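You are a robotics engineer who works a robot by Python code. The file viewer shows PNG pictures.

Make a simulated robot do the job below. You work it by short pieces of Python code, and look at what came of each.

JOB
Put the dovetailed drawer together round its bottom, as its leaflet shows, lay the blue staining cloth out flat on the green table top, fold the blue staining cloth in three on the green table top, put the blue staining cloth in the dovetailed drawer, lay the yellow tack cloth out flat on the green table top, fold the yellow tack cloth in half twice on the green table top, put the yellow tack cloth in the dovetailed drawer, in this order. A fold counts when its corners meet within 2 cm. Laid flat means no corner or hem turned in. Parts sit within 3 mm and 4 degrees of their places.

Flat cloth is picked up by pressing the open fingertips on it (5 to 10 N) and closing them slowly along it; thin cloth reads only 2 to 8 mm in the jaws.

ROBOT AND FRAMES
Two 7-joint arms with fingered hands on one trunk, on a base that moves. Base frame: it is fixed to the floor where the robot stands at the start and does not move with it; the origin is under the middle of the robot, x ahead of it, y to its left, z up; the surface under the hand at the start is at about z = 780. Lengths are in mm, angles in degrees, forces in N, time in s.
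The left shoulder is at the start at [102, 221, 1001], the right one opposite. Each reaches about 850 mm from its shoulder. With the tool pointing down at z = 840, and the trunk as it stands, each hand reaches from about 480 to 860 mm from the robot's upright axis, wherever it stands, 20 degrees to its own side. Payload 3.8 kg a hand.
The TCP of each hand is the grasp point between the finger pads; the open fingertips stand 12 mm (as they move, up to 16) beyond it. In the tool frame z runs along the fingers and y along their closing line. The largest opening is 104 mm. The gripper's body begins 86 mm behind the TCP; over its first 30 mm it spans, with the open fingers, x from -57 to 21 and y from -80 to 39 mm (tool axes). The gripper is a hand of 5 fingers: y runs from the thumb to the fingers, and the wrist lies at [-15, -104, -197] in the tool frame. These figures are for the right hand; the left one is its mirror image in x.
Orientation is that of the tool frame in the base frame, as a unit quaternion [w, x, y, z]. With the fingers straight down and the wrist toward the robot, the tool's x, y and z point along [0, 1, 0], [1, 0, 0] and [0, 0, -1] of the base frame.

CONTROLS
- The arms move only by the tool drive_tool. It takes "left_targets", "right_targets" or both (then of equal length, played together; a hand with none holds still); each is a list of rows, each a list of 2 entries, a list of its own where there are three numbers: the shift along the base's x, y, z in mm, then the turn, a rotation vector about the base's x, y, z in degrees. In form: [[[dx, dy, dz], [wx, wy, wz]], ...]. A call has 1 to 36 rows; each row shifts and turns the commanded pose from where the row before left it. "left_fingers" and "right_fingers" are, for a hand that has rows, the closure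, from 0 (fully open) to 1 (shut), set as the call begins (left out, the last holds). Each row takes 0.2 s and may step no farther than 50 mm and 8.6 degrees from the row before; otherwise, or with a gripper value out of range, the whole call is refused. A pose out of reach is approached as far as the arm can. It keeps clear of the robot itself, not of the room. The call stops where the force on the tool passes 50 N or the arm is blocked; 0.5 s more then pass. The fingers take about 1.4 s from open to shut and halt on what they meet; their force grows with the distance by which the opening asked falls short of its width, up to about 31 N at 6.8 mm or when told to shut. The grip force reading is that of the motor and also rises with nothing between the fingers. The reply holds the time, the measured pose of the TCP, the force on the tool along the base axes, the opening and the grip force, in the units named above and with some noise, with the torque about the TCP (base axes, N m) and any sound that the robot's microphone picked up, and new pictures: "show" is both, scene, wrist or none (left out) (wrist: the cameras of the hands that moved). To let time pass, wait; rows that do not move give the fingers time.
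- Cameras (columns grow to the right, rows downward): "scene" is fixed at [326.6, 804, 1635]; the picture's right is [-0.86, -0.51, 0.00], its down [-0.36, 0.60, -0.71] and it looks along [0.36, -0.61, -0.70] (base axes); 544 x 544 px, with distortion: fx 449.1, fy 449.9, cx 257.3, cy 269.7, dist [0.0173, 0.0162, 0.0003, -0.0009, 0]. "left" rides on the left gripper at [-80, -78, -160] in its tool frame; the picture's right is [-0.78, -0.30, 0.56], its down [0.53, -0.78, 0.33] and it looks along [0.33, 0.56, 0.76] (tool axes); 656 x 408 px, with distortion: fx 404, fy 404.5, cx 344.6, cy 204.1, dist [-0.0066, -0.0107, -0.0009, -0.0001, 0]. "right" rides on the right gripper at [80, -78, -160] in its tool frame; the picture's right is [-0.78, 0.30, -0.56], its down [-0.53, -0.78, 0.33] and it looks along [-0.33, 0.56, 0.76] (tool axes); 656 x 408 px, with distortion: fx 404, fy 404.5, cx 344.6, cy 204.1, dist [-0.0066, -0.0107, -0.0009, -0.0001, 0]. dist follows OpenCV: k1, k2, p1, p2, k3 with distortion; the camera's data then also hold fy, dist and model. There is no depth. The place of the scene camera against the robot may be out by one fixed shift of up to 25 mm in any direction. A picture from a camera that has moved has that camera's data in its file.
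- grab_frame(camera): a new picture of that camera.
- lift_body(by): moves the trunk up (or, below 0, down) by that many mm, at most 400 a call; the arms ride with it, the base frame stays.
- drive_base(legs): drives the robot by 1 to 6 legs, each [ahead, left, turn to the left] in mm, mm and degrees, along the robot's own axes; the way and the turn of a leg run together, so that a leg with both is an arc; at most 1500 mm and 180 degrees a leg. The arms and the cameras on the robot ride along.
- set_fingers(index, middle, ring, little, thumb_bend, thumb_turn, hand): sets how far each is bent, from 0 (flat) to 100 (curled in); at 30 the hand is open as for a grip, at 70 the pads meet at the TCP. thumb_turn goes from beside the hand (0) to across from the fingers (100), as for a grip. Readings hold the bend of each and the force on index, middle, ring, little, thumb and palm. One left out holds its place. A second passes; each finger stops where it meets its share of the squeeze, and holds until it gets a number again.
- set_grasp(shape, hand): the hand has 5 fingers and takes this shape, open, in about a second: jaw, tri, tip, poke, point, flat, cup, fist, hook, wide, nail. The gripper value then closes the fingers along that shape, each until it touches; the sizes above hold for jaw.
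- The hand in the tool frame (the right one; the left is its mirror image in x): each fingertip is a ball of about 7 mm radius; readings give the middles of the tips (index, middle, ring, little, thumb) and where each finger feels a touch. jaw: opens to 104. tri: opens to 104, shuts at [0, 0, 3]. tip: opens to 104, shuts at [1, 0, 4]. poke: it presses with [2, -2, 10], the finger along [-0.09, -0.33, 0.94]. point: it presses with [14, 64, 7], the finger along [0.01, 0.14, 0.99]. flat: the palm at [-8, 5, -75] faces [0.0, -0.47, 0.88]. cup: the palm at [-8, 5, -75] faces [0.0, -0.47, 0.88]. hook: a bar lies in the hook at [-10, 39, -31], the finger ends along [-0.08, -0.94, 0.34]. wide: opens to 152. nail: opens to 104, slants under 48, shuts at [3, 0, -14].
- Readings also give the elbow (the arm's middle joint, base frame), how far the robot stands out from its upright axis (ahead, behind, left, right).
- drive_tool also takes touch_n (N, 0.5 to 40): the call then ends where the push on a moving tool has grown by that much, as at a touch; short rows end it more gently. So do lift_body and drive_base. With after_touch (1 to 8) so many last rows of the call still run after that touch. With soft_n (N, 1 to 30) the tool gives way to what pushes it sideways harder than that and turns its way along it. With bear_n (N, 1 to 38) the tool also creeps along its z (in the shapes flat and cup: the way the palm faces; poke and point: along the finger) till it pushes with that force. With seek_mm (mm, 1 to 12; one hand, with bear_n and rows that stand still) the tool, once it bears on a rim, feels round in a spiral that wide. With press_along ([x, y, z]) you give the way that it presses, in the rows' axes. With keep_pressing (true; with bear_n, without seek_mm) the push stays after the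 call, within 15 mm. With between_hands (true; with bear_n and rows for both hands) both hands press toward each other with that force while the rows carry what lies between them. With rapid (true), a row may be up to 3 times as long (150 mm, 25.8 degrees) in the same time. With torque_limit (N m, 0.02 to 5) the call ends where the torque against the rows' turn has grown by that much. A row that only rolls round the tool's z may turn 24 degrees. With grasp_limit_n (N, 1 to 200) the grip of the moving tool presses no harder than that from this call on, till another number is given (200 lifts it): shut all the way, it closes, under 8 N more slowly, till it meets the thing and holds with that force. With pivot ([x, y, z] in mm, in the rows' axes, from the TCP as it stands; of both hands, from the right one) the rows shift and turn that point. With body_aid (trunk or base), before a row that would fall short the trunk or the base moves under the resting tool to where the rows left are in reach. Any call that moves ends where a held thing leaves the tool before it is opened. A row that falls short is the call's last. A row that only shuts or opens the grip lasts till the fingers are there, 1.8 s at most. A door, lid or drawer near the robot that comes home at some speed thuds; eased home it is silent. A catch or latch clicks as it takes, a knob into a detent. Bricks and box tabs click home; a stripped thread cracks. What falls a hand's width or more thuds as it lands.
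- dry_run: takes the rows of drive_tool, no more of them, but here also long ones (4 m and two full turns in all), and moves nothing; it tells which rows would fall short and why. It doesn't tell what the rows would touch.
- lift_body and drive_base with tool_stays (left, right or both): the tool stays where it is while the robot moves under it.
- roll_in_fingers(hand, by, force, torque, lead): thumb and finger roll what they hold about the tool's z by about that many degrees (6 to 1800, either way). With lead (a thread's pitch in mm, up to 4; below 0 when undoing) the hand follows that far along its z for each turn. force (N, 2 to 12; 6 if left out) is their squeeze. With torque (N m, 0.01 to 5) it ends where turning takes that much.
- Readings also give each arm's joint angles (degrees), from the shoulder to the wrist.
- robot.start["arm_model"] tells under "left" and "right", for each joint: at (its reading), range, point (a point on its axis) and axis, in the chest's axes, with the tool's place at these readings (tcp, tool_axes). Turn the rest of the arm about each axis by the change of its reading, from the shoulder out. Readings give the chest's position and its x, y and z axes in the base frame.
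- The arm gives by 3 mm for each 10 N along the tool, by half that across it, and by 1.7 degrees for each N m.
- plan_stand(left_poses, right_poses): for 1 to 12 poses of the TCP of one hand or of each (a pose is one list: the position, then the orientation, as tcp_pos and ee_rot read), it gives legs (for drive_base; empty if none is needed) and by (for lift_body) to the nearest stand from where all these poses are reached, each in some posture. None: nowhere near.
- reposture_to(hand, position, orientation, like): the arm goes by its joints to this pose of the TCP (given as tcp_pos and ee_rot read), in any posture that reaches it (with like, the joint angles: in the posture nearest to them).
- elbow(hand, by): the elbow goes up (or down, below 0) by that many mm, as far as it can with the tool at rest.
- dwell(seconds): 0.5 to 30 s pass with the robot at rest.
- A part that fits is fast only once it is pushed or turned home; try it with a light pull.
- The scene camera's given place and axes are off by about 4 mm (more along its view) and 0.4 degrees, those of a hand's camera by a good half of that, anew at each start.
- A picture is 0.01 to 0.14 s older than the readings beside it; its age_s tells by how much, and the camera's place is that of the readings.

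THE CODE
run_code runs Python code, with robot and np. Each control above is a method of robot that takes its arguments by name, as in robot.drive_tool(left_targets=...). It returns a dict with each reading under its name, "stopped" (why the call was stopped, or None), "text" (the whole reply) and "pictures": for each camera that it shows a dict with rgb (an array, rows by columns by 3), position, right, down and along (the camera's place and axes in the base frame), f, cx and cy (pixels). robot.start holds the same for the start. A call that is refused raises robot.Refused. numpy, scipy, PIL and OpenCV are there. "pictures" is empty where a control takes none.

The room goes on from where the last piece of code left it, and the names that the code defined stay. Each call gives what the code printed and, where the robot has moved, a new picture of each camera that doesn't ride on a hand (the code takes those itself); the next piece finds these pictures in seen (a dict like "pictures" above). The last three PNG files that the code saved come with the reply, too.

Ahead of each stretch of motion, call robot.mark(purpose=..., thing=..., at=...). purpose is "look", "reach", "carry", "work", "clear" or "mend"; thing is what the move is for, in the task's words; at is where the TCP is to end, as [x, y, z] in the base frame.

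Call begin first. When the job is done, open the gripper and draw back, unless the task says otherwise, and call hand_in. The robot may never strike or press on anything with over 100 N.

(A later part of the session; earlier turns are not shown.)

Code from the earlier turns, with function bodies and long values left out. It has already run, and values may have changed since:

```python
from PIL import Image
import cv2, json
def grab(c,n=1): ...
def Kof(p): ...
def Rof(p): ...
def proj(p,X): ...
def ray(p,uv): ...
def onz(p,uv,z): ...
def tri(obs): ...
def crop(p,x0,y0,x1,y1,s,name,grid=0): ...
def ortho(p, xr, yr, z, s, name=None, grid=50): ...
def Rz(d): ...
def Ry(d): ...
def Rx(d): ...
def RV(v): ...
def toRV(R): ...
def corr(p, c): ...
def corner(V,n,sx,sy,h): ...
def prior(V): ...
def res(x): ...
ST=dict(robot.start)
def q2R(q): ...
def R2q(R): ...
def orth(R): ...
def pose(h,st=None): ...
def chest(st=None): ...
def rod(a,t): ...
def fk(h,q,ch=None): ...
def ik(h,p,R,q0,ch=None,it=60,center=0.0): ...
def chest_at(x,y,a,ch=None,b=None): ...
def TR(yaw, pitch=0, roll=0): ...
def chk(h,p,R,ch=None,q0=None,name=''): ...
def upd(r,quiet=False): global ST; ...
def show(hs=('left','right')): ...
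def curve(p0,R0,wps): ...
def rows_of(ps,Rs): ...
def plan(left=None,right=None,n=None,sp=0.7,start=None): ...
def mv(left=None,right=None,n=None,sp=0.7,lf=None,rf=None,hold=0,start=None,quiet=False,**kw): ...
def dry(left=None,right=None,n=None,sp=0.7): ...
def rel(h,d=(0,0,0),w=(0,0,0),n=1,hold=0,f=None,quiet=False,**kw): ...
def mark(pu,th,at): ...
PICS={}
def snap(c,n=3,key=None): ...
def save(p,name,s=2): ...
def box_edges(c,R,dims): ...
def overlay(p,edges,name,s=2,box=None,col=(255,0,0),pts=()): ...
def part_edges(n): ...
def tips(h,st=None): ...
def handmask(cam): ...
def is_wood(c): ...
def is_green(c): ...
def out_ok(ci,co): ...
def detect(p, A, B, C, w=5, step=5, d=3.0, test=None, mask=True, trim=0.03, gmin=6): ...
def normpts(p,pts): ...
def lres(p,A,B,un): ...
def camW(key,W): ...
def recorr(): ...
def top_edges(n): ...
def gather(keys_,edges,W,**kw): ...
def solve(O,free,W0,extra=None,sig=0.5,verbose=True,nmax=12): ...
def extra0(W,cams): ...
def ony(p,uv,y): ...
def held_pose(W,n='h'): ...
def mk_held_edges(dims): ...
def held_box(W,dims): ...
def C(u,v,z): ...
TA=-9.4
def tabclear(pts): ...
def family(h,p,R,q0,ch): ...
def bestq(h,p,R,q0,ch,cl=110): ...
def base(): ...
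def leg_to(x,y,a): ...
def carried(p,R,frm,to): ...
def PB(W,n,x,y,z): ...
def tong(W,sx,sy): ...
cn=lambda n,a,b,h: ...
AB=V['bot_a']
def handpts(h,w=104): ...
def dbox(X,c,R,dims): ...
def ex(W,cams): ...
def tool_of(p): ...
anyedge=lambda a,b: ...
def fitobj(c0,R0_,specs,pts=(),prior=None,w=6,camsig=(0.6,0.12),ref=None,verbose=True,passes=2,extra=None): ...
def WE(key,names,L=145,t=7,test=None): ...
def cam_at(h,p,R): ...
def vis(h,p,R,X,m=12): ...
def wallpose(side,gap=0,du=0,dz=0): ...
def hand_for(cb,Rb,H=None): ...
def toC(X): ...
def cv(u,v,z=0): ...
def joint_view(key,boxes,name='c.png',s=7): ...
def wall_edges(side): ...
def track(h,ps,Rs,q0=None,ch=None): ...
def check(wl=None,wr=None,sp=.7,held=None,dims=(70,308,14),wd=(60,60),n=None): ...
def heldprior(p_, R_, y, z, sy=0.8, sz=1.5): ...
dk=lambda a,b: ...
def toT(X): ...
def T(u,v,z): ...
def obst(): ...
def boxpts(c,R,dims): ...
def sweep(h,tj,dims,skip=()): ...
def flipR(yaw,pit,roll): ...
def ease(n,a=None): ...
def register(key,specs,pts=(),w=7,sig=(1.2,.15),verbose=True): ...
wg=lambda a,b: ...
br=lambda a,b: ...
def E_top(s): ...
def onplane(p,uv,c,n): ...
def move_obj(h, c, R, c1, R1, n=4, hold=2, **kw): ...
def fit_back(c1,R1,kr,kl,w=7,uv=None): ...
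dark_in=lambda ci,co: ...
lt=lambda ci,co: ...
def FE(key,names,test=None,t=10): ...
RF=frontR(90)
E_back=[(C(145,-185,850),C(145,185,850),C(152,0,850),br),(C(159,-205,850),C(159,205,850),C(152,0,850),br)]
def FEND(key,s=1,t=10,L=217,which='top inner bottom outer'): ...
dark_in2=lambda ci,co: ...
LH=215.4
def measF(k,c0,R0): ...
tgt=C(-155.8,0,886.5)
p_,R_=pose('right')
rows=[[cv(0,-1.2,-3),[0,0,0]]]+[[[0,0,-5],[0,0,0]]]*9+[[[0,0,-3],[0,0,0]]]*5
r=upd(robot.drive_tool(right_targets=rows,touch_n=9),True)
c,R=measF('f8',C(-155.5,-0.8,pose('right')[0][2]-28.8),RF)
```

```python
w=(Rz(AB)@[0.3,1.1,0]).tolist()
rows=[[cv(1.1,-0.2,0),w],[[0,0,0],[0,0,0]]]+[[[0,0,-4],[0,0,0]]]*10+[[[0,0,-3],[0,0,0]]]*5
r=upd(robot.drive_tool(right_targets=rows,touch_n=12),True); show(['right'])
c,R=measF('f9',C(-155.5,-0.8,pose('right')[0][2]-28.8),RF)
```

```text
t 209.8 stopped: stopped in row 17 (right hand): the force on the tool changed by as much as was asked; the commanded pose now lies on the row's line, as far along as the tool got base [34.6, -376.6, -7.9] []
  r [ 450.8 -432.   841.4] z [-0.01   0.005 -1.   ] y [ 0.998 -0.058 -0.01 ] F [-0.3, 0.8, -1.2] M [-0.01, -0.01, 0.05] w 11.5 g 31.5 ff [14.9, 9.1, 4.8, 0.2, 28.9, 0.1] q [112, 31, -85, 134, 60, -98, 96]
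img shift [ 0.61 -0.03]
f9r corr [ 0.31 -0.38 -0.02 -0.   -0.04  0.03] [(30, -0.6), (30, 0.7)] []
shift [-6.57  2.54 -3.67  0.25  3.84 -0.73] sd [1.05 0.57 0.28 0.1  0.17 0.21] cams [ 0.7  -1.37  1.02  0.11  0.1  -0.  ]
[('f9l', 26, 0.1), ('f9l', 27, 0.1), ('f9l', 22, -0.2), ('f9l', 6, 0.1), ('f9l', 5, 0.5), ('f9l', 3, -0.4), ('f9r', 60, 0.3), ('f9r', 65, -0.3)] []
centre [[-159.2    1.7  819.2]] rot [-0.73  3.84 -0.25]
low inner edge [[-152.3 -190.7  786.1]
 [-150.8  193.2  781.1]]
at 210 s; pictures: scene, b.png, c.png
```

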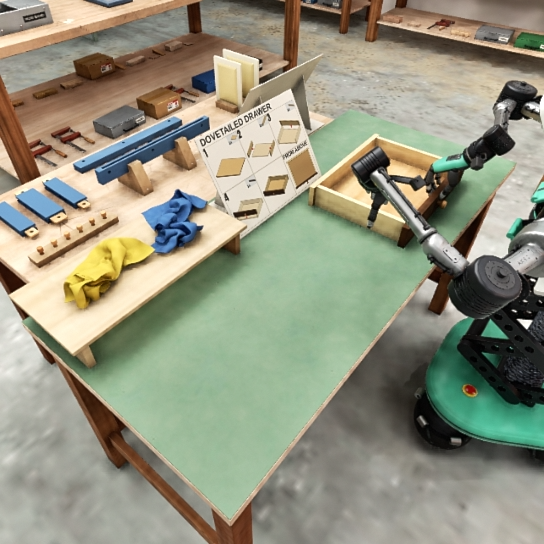

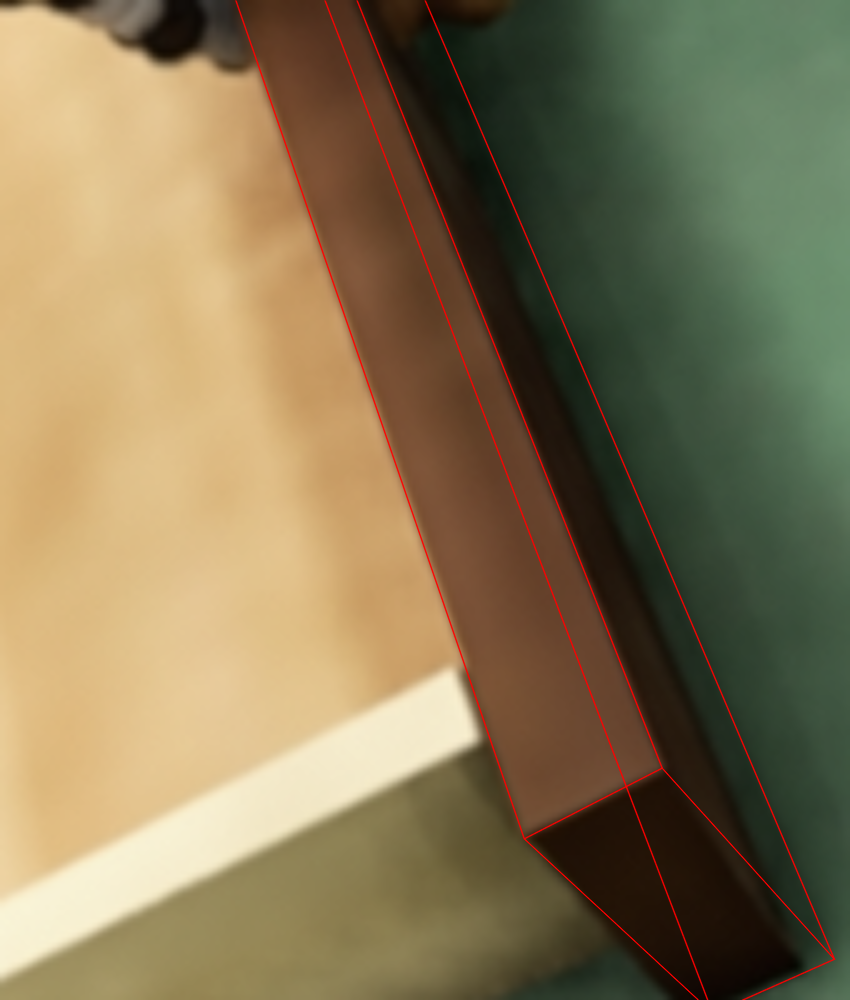

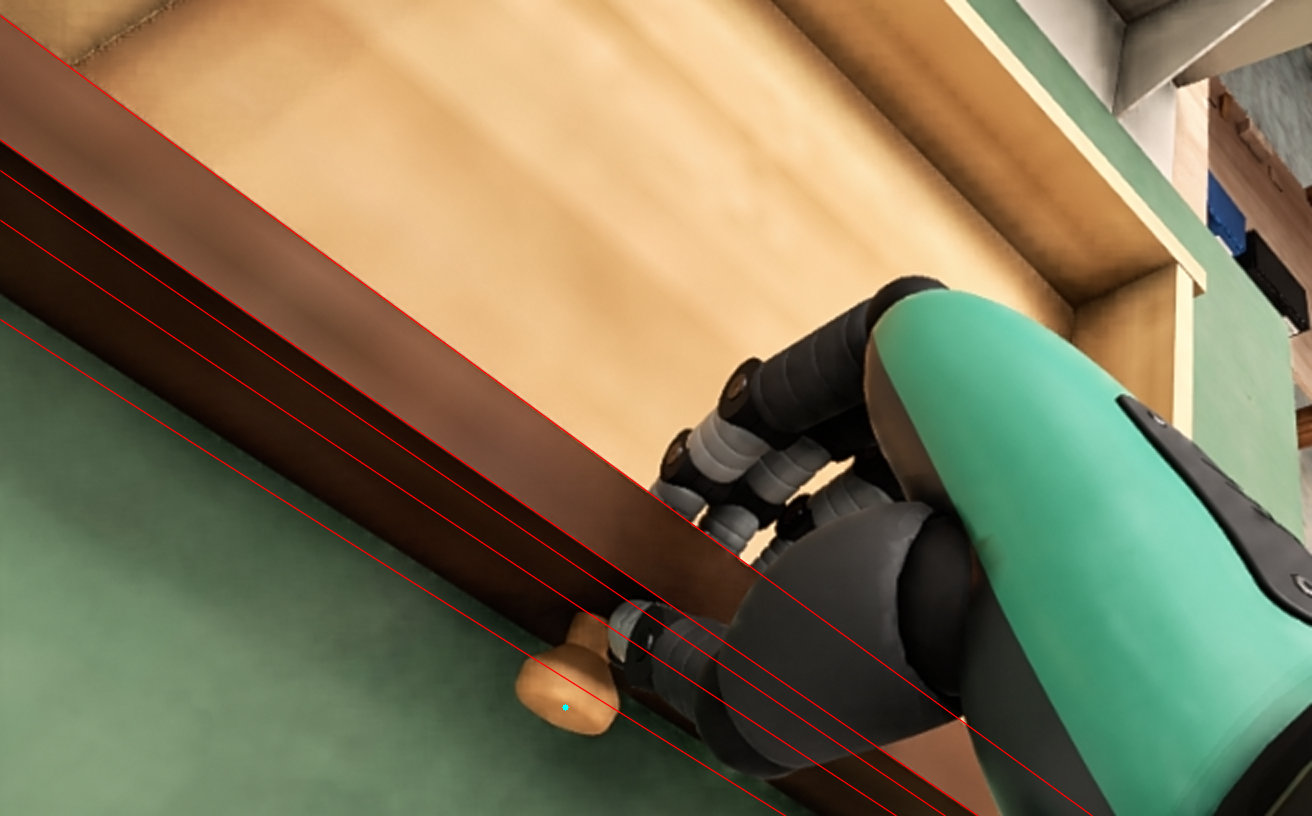

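```python
k='f9'
sp_=FE(k+'l','ti:e',dark_in)+FE(k+'l','to:e',lt)+FEND(k+'l',L=LH,which='top')+FE(k+'r','ti:e',dark_in)+FE(k+'r','to:e',lt)+FE(k+'r','bo',lambda a,b: b.sum()>a.sum()+25)
c,R,cams=fitobj(C(-155.5,-0.8,815),RF,sp_,w=4,ref=k+'l',passes=3,prior=(2,2,2,1,1,1))
print('centre',toC(c).round(1),'rot',(Rz(-AB)@toRV(R@RF.T)).round(2)); print('top inner edge',toC(np.array([c+R@[-35,y,10] for y in(-192,192)])).round(1))
ed=box_edges(C(-155.3,-0.8,815),RF,(70,2*LH,20))
overlay(cams[k+'l'],ed,'b.png',8,(410,110,530,230)); crop(PICS['f9l'],420,115,500,195,12,'a.png',10)
snap('scene',4,'f9s'); overlay(PICS['f9s'],ed,'c.png',6,(300,110,480,260))
```

```text
shift [ 0.63  1.4  -0.29 -0.04  0.18 -0.1 ] sd [0.98 0.92 0.32 0.14 0.17 0.37] cams [ 0.33 -0.62  0.41  0.06  0.07  0.03]
[('f9l', 26, -0.0), ('f9l', 27, 0.1), ('f9l', 6, 0.0), ('f9r', 61, 0.1), ('f9r', 65, -0.1), ('f9r', 57, -0.0)] []
centre [[-155.8    0.6  814.4]] rot [-0.1   0.18  0.04]
top inner edge [[-145.6 -191.3  849.7]
 [-145.8  192.7  849. ]]
at 210 s; pictures: b.png, a.png, c.png
```

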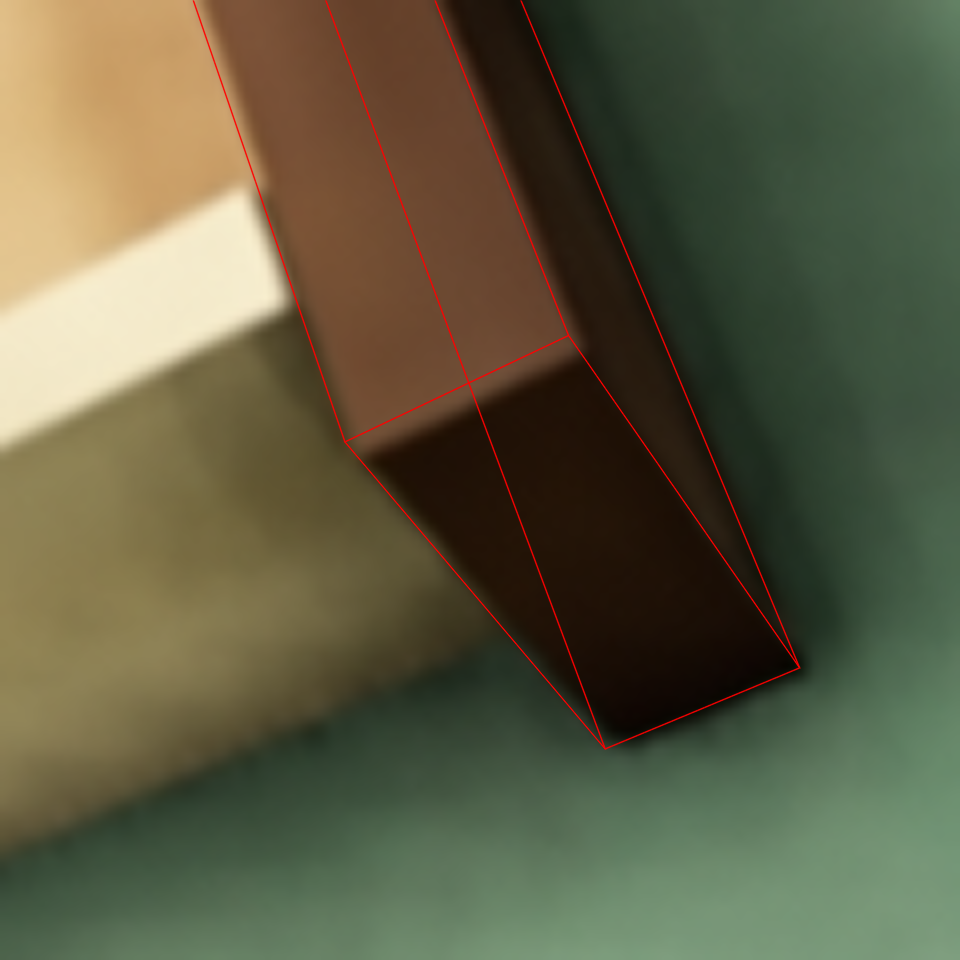

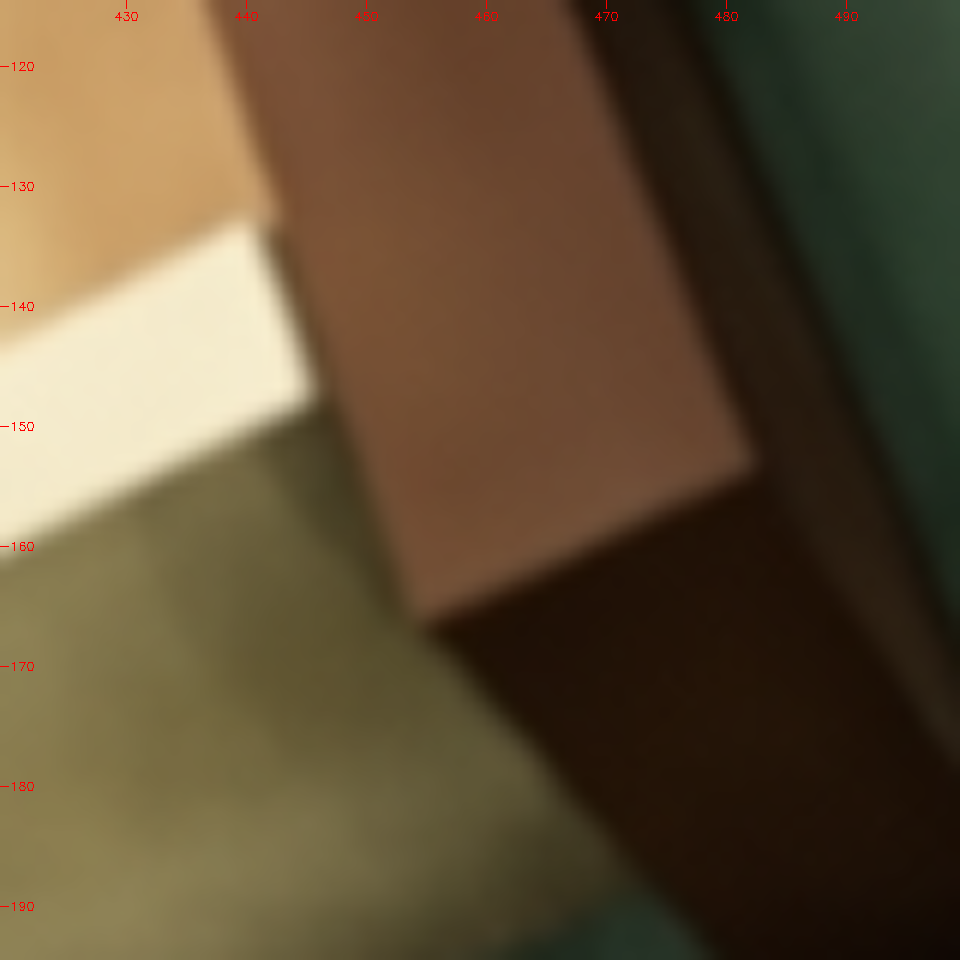

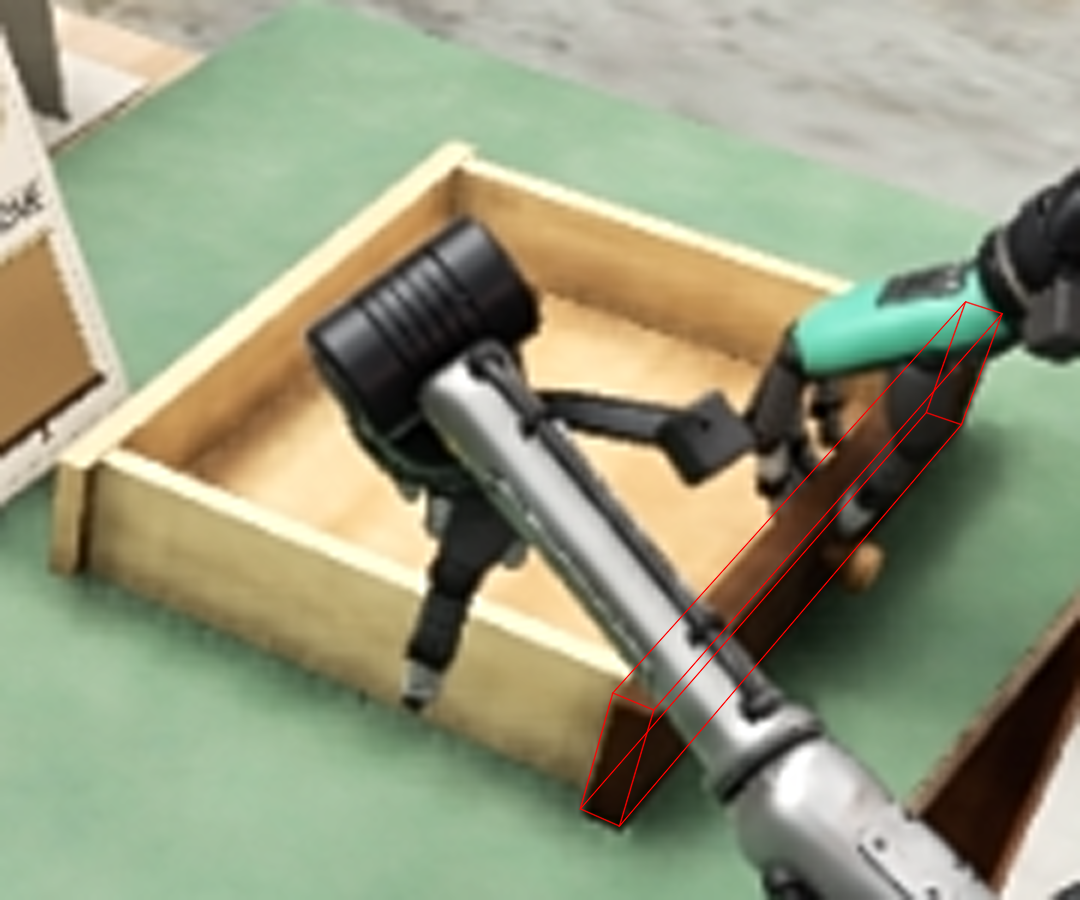

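```python
p=snap('scene',16,'cl0')
crop(p,130,175,220,265,11,'a.png',10); crop(p,55,225,165,320,9,'b.png',10)
def orthoT(p,ur,vr,z,s,name=None,grid=50):
    # top view in the table frame: u up, v to the left
    us=np.arange(ur[1],ur[0],-1/s); vs=np.arange(vr[1],vr[0],-1/s); U,Vv=np.meshgrid(us,vs,indexing='ij')
    X=np.c_[U.ravel(),Vv.ravel(),np.zeros(U.size)]@Rz(TA).T+T(0,0,z)
    uv=proj(p,X).reshape(U.shape+(2,)).astype(np.float32); Xc=(X-p['position'])@Rof(p).T
    bad=((Xc[:,2]<10)|(np.hypot(Xc[:,0],Xc[:,1])>1.3*Xc[:,2])).reshape(U.shape); uv[bad]=-10
    im=cv2.remap(p['rgb'],uv[...,0],uv[...,1],cv2.INTER_CUBIC); raw=im.copy()
    if grid:
        for u in range((int(ur[0])//grid+1)*grid,int(ur[1]),grid):
            Y=int((ur[1]-u)*s); cv2.line(im,(0,Y),(10,Y),(255,0,0),1); cv2.putText(im,str(u),(12,Y+4),0,0.4,(255,0,0),1)
            for v in range((int(vr[0])//grid+1)*grid,int(vr[1]),grid): cv2.circle(im,(int((vr[1]-v)*s),Y),1,(255,0,0),-1)
        for v in range((int(vr[0])//grid+1)*grid,int(vr[1]),grid):
            Xx=int((vr[1]-v)*s); cv2.line(im,(Xx,0),(Xx,10),(255,0,0),1); cv2.putText(im,str(v),(Xx-12,22),0,0.4,(255,0,0),1)
    if name: Image.fromarray(im).save(name)
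    return raw
orthoT(p,(800,1150),(100,720),875,2,'c.png'); print(toT(p['position']))
```

```text
[[ 195.83214591  857.29570781 1625.29580436]]
at 210 s; pictures: a.png, b.png, c.png
```

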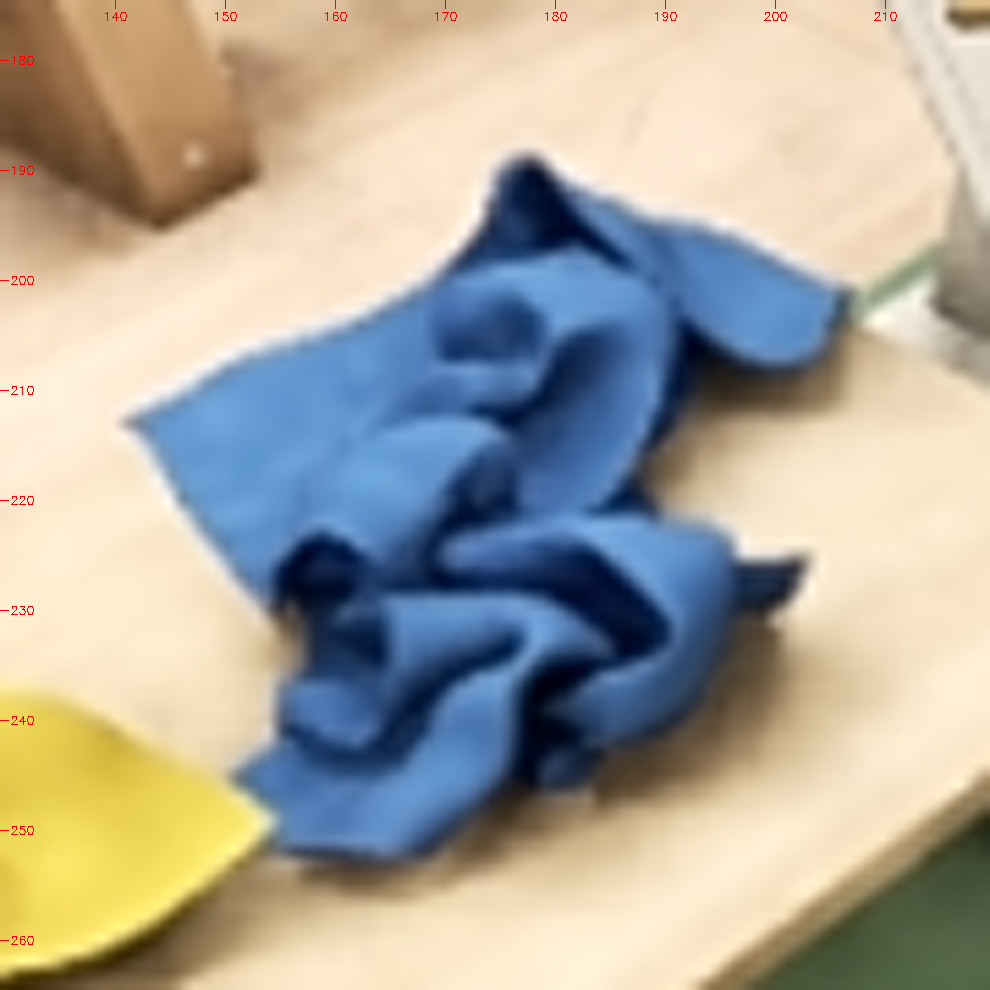

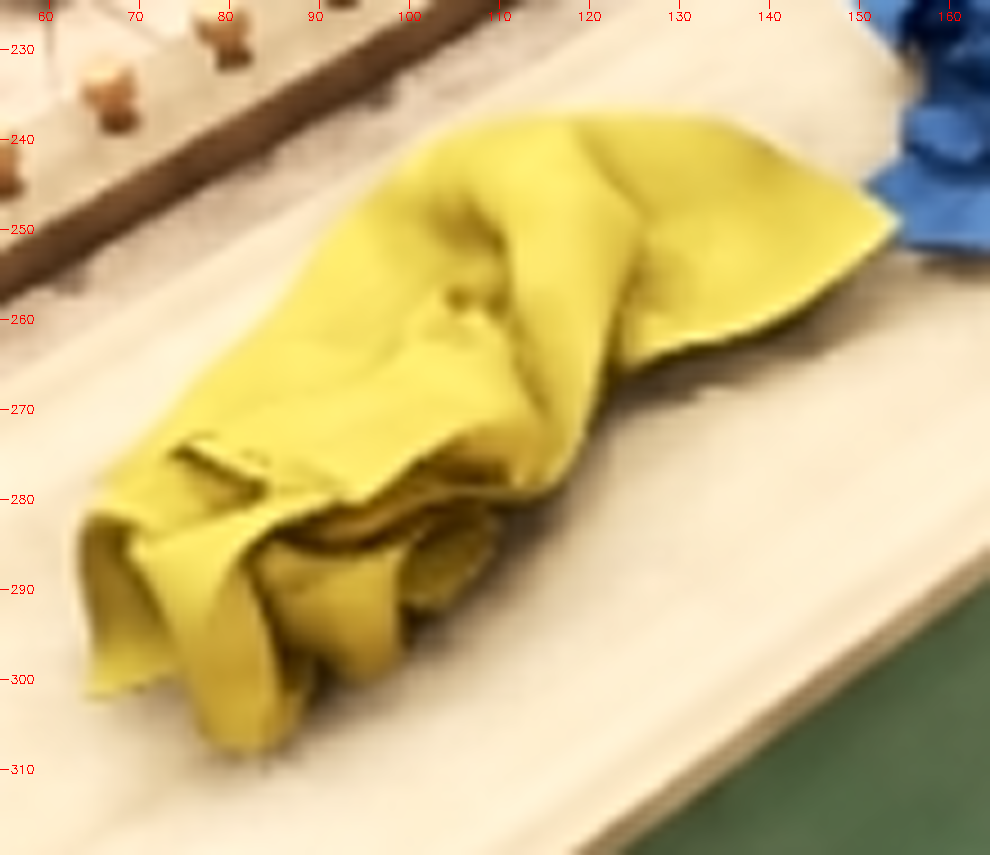

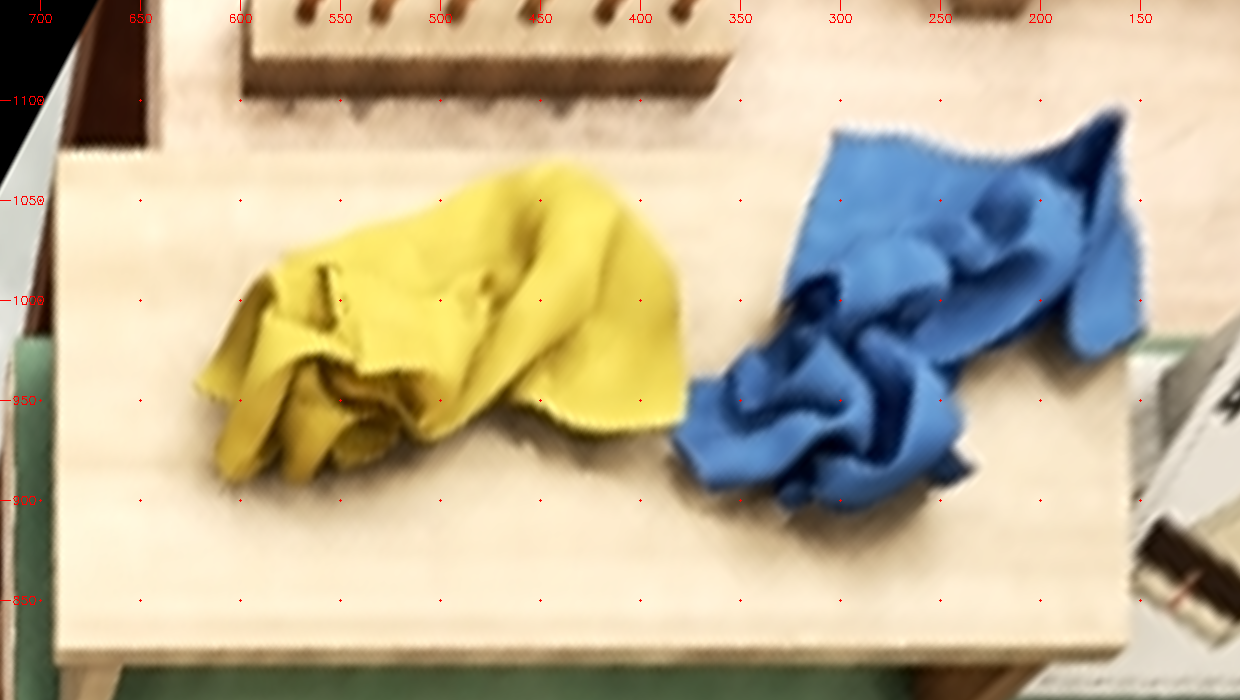

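```python
def PQ(p,R): return [float(x) for x in p]+[float(x) for x in R2q(R)]
for nm,l,r_ in [('D,A',(T(958,365,882),TR(TA-20)),(T(1060,290,882),TR(TA+20))),('D,C',(T(950,365,882),TR(TA-20)),(T(925,240,882),TR(TA+20))),('A,B',(T(1060,290,882),TR(TA-10)),(T(1000,165,882),TR(TA+10)))]:
    try:
        r=robot.plan_stand(left_poses=[PQ(*l)],right_poses=[PQ(*r_)]); print(nm,r['text'])
    except Exception as e: print(nm,e)
```

```text
D,A legs: [[225.0, 675.0, 0.0]]
by: 0.0
D,C legs: [[225.0, 525.0, 0.0]]
by: 0.0
A,B legs: [[225.0, 525.0, 0.0]]
by: 0.0
at 210 s; pictures: scene
```

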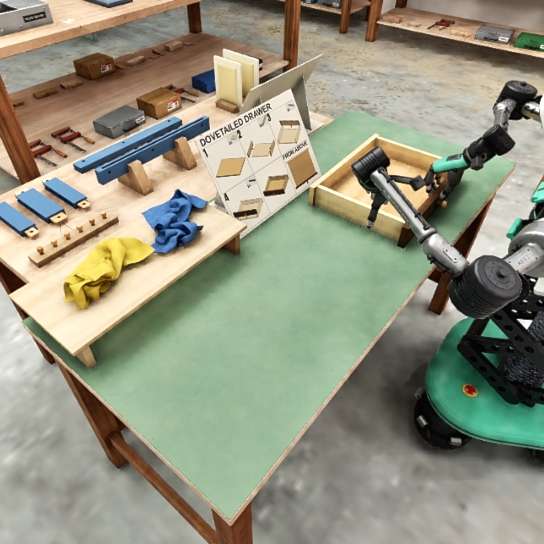

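```python
def standT(u,v,a=0): X=T(u,v,0); return (X[0],X[1],TA+a)
S1=standT(160,290); ch1=chest_at(*S1)
G=np.array([T(u,v,885) for u in np.linspace(890,1090,9) for v in np.linspace(150,390,9)])
key=np.array([T(1085,302,875),T(990,150,875),T(915,235,875),T(958,378,875)])
for (u,dv,z,yaw,pit) in [(865,130,1000,20,0),(865,130,1000,10,0),(880,130,980,10,0),(850,140,980,15,0),(880,140,990,0,0),(880,130,1000,20,-10),(900,140,990,15,0)]:
    pl_=T(u,290+dv,z); pr_=T(u,290-dv,z); Rl_=TR(TA-yaw,pit); Rr_=TR(TA+yaw,pit)
    a,_=vis('left',pl_,Rl_,G); b,_=vis('right',pr_,Rr_,G)
    ql=ik('left',pl_,Rl_,[100,30,-65,100,60,-90,50],ch1); qr=ik('right',pr_,Rr_,[100,30,-65,100,60,-90,50],ch1)
    print((u,dv,z,yaw,pit),a.mean().round(2),b.mean().round(2),vis('left',pl_,Rl_,key)[0].astype(int),vis('right',pr_,Rr_,key)[0].astype(int),ql[0].round(0),round(ql[3]),qr[0].round(0),round(qr[3]))
print(fk('right',[90,0,0,2,0,0,0])[2].round(0))
print(ST['left_joint angles'])
```

```text
(865, 130, 1000, 20, 0) 0.73 0.77 [1 0 1 1] [1 0 1 1] [112.  28. -59.  69.  69. -86.  16.] 29 [112.  28. -59.  69.  68. -86.  16.] 29
(865, 130, 1000, 10, 0) 0.67 0.79 [1 0 1 1] [1 1 1 1] [113.  27. -60.  71.  63. -88.  27.] 27 [113.  27. -60.  71.  63. -88.  27.] 27
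(880, 130, 980, 10, 0) 0.62 0.74 [1 0 1 1] [1 1 1 1] [111.  26. -61.  68.  62. -85.  26.] 30 [111.  26. -61.  68.  62. -85.  26.] 30
(850, 140, 980, 15, 0) 0.59 0.68 [1 0 1 1] [1 0 1 0] [109.  33. -59.  78.  66. -87.  24.] 28 [109.  32. -59.  78.  66. -86.  24.] 29
(880, 140, 990, 0, 0) 0.54 0.73 [1 0 0 1] [0 1 1 0] [113.  26. -62.  68.  58. -89.  35.] 26 [113.  25. -62.  68.  58. -89.  35.] 26
(880, 130, 1000, 20, -10) 0.63 0.67 [1 0 1 1] [1 0 1 0] [119.  16. -62.  44.  70. -91.   6.] 24 [119.  15. -62.  44.  70. -91.   6.] 24
(900, 140, 990, 15, 0) 0.65 0.77 [1 0 0 1] [1 1 1 1] [113.  24. -60.  58.  65. -83.  15.] 32 [113.  23. -60.  58.  65. -83.  15.] 32
[[ 115. -545. 1002.]
 [ 105. -613. 1002.]
 [ 188. -624.  974.]
 [ 389. -652.  936.]
 [ 480. -664.  877.]
 [ 691. -694.  812.]
 [ 743. -701.  796.]]
[115.0, 82.4, -76.7, 102.4, 128.6, -86.1, -54.6]
at 210 s; pictures: none, as the robot has not moved
```

```python
def relpose(p,R,S,b=None):
    # a pose meant for stand S, as it is carried at the present stand
    b=base() if b is None else b; Q=Rz(b[2]-S[2]); return Q@(p-[S[0],S[1],0])+[b[0],b[1],0],Q@R
HL=(T(875,420,1005),TR(TA-15)); HR=(T(875,160,1005),TR(TA+15))
hl=relpose(*HL,S1); hr=relpose(*HR,S1)
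pr,Rr=pose('right'); pl,Rl=pose('left')
wr=[(pr+[3,0,45],Rr),(pr+[90,-20,120],Rr),hr]; wl=[((pl+hl[0])/2+[0,20,10],TR(TA-45)),hl]
tj=check(wl,wr,wd=(60,45)); r=dry(wl,wr); print(toT(hl[0]),toT(hr[0]))
```

```text
left rows 15 maxerr 0 min margin 29 elbow clear 262 end q [129.  30. -87.  65.  87. -74.  22.] [ 432.  -92. 1094.]
right rows 15 maxerr 0 min margin 10 elbow clear 232 end q [120.  28. -72.  65.  75. -81.  22.] [ 353. -758. 1064.]
hand-hand [233, 235, 238, 236, 229, 221, 212, 197, 183, 172, 163, 156, 151, 148, 146, 146]
15 rows; every row is in reach
left fingertips at the last pose, as now bent (base frame): [[805.0, -372.0, 1001.0], [812.0, -356.0, 1001.0], [819.0, -341.0, 1005.0], [823.0, -327.0, 1021.0], [712.0, -326.0, 1002.0]]
right fingertips at the last pose, as now bent (base frame): [[737.0, -597.0, 1000.0], [739.0, -613.0, 1000.0], [739.0, -630.0, 1004.0], [740.0, -645.0, 1017.0], [709.0, -606.0, 1002.0]]
[[ 806.99593825 -217.22002748 1005.        ]] [[ 813.80194481 -477.13093197 1005.        ]]
at 210 s; pictures: scene
```

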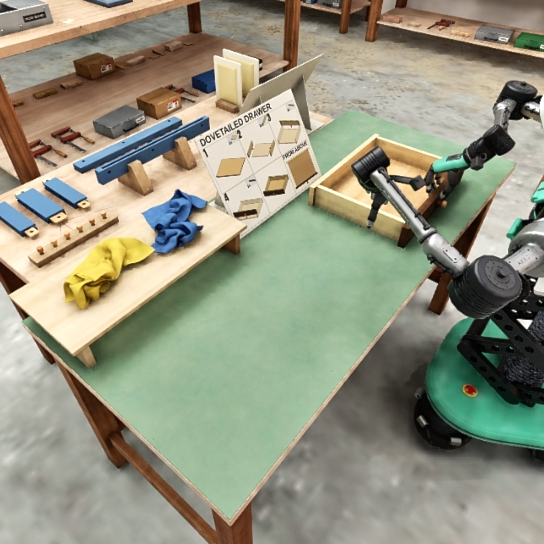

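```python
mark('clear','drawer front',hr[0])
rel('right',(0,0,0),n=2,f=0.72)
mv(wl,wr,sp=.65,lf=0.55,rf=0.55,hold=1)
snap('left',3,'d1l'); snap('right',3,'d1r'); snap('scene',6,'d1s')
ed=box_edges(C(-155.5,0,815),RF,(70,2*LH,20))+wall_edges('L')+wall_edges('R')+[(a,b) for a,b,_,_ in E_back]
overlay(PICS['d1s'],ed,'a.png',6,(300,110,480,260)); crop(PICS['d1s'],300,110,480,260,6,'b.png'); save(PICS['d1r'],'c.png',1.5)
```

```text
t 211.2 stopped: None base [34.6, -376.6, -7.9] []
  r [ 450.9 -431.9  841. ] z [-0.007  0.007 -1.   ] y [ 0.998 -0.057 -0.007] F [-0.2, 0.0, 0.2] M [0.03, 0.0, 0.0] w 29.3 g 0.0 ff [0.0, 0.0, 0.1, 0.0, 0.1, 0.0] q [112, 31, -85, 134, 60, -98, 96]
t 214.9 stopped: None base [34.6, -376.6, -7.9] []
  l [ 760.  -346.5 1006.4] z [-0.003 -0.002 -1.   ] y [ 0.922 -0.387 -0.002] F [0.3, -1.6, 0.0] M [0.01, -0.03, -0.01] w 46.2 g 0.0 ff [0.0, 0.0, 0.0, 0.0, 0.0, 0.1] q [128, 30, -86, 65, 86, -75, 22]
  r [ 724.8 -605.  1004.8] z [-0.001 -0.004 -1.   ] y [ 0.993  0.12  -0.002] F [-0.4, 0.3, -0.1] M [-0.01, -0.01, 0.02] w 45.2 g 0.0 ff [0.0, 0.0, 0.0, 0.1, 0.1, 0.0] q [119, 28, -70, 65, 74, -82, 22]
at 215 s; pictures: scene, a.png, b.png, c.png
```

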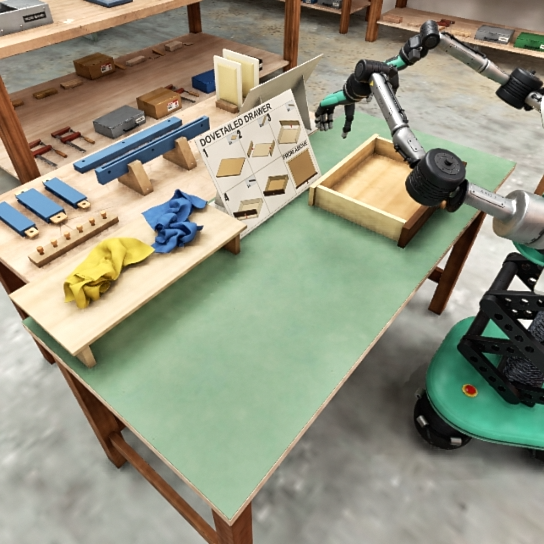

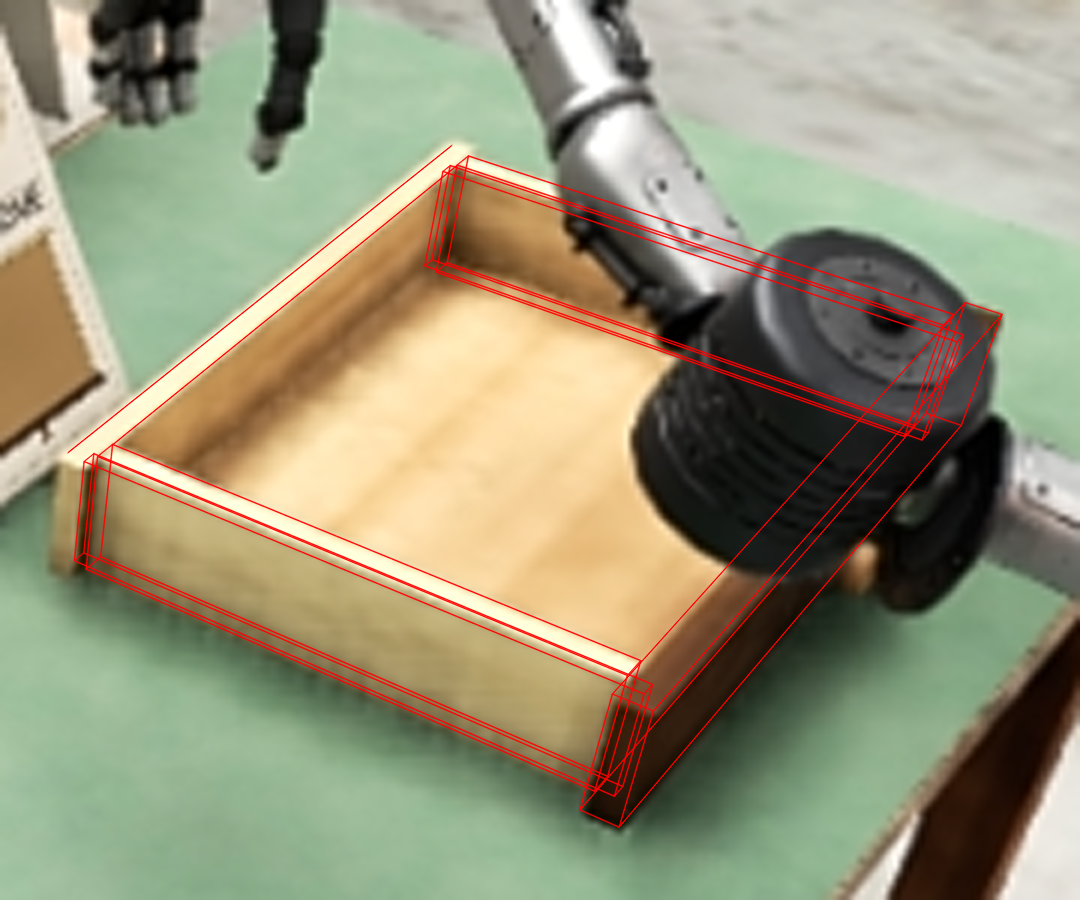

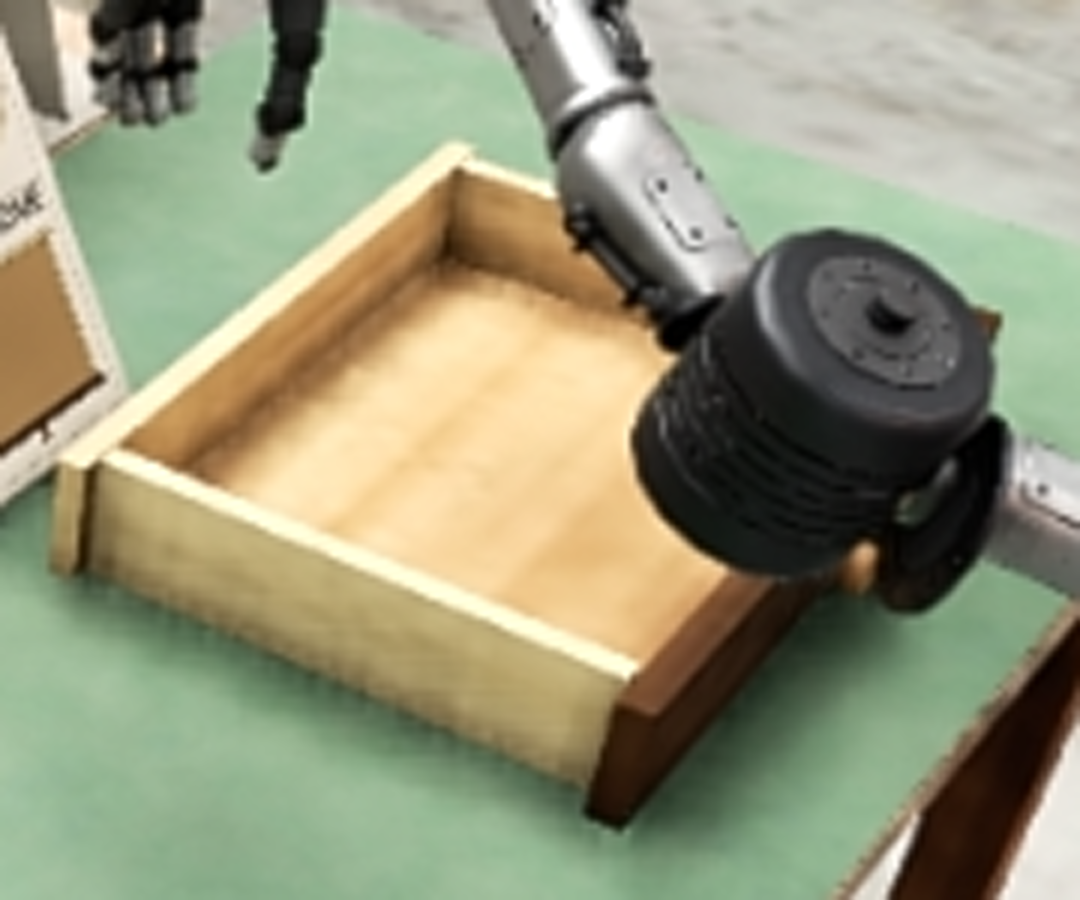

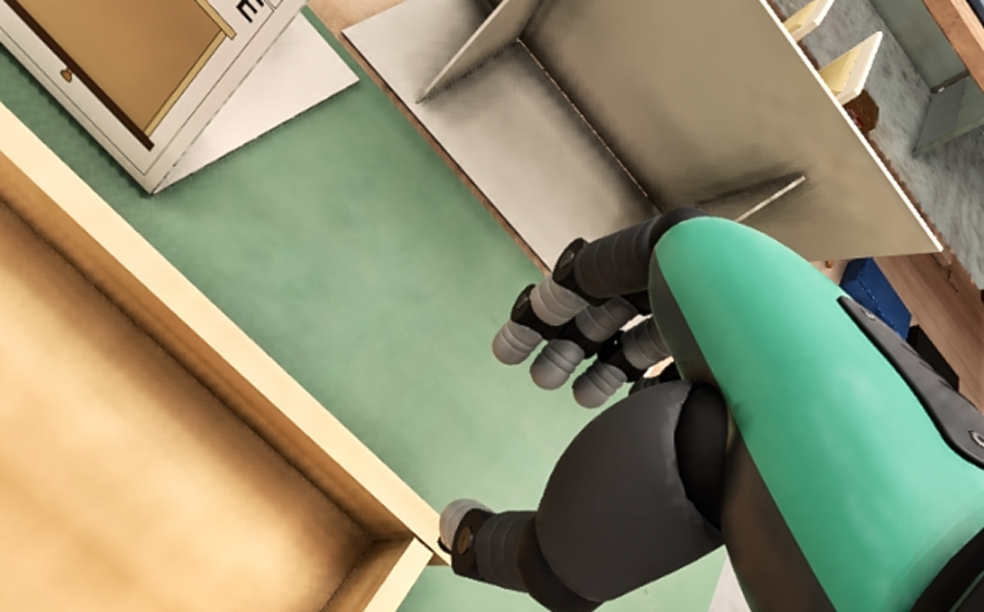

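```python
mark('reach','blue staining cloth',HL[0])
lg=leg_to(*S1); print(lg)
upd(robot.drive_base(legs=[lg])); print(toT(np.r_[base()[:2],0]),ST['stands out'])
snap('left',6,'b1l'); snap('right',6,'b1r'); snap('scene',6,'b1s')
save(PICS['b1l'],'a.png',2); save(PICS['b1r'],'b.png',2)
```

```text
[72.9, 655.0, -1.5]
t 218.9 stopped: None base [204.6, 248.1, -9.1] []
  l [ 931.8  268.5 1006.9] z [-0.003  0.001 -1.   ] y [ 0.912 -0.411 -0.003] F [-0.3, -0.4, 0.7] M [0.0, -0.01, 0.01] w 46.2 g 0.0 ff [0.0, 0.0, 0.0, 0.0, 0.1, 0.0] q [128, 29, -86, 65, 86, -75, 22]
  r [ 889.9   10.3 1005.1] z [ 0.002 -0.004 -1.   ] y [0.996 0.095 0.001] F [-0.9, 0.0, -0.1] M [0.0, 0.0, -0.03] w 45.2 g 0.2 ff [0.0, 0.0, 0.0, 0.0, 0.0, 0.1] q [119, 28, -70, 65, 74, -82, 22]
[[161.33149303 278.18504517   0.        ]] [781.0, 352.0, 408.0, 408.0]
at 219 s; pictures: scene, a.png, b.png
```

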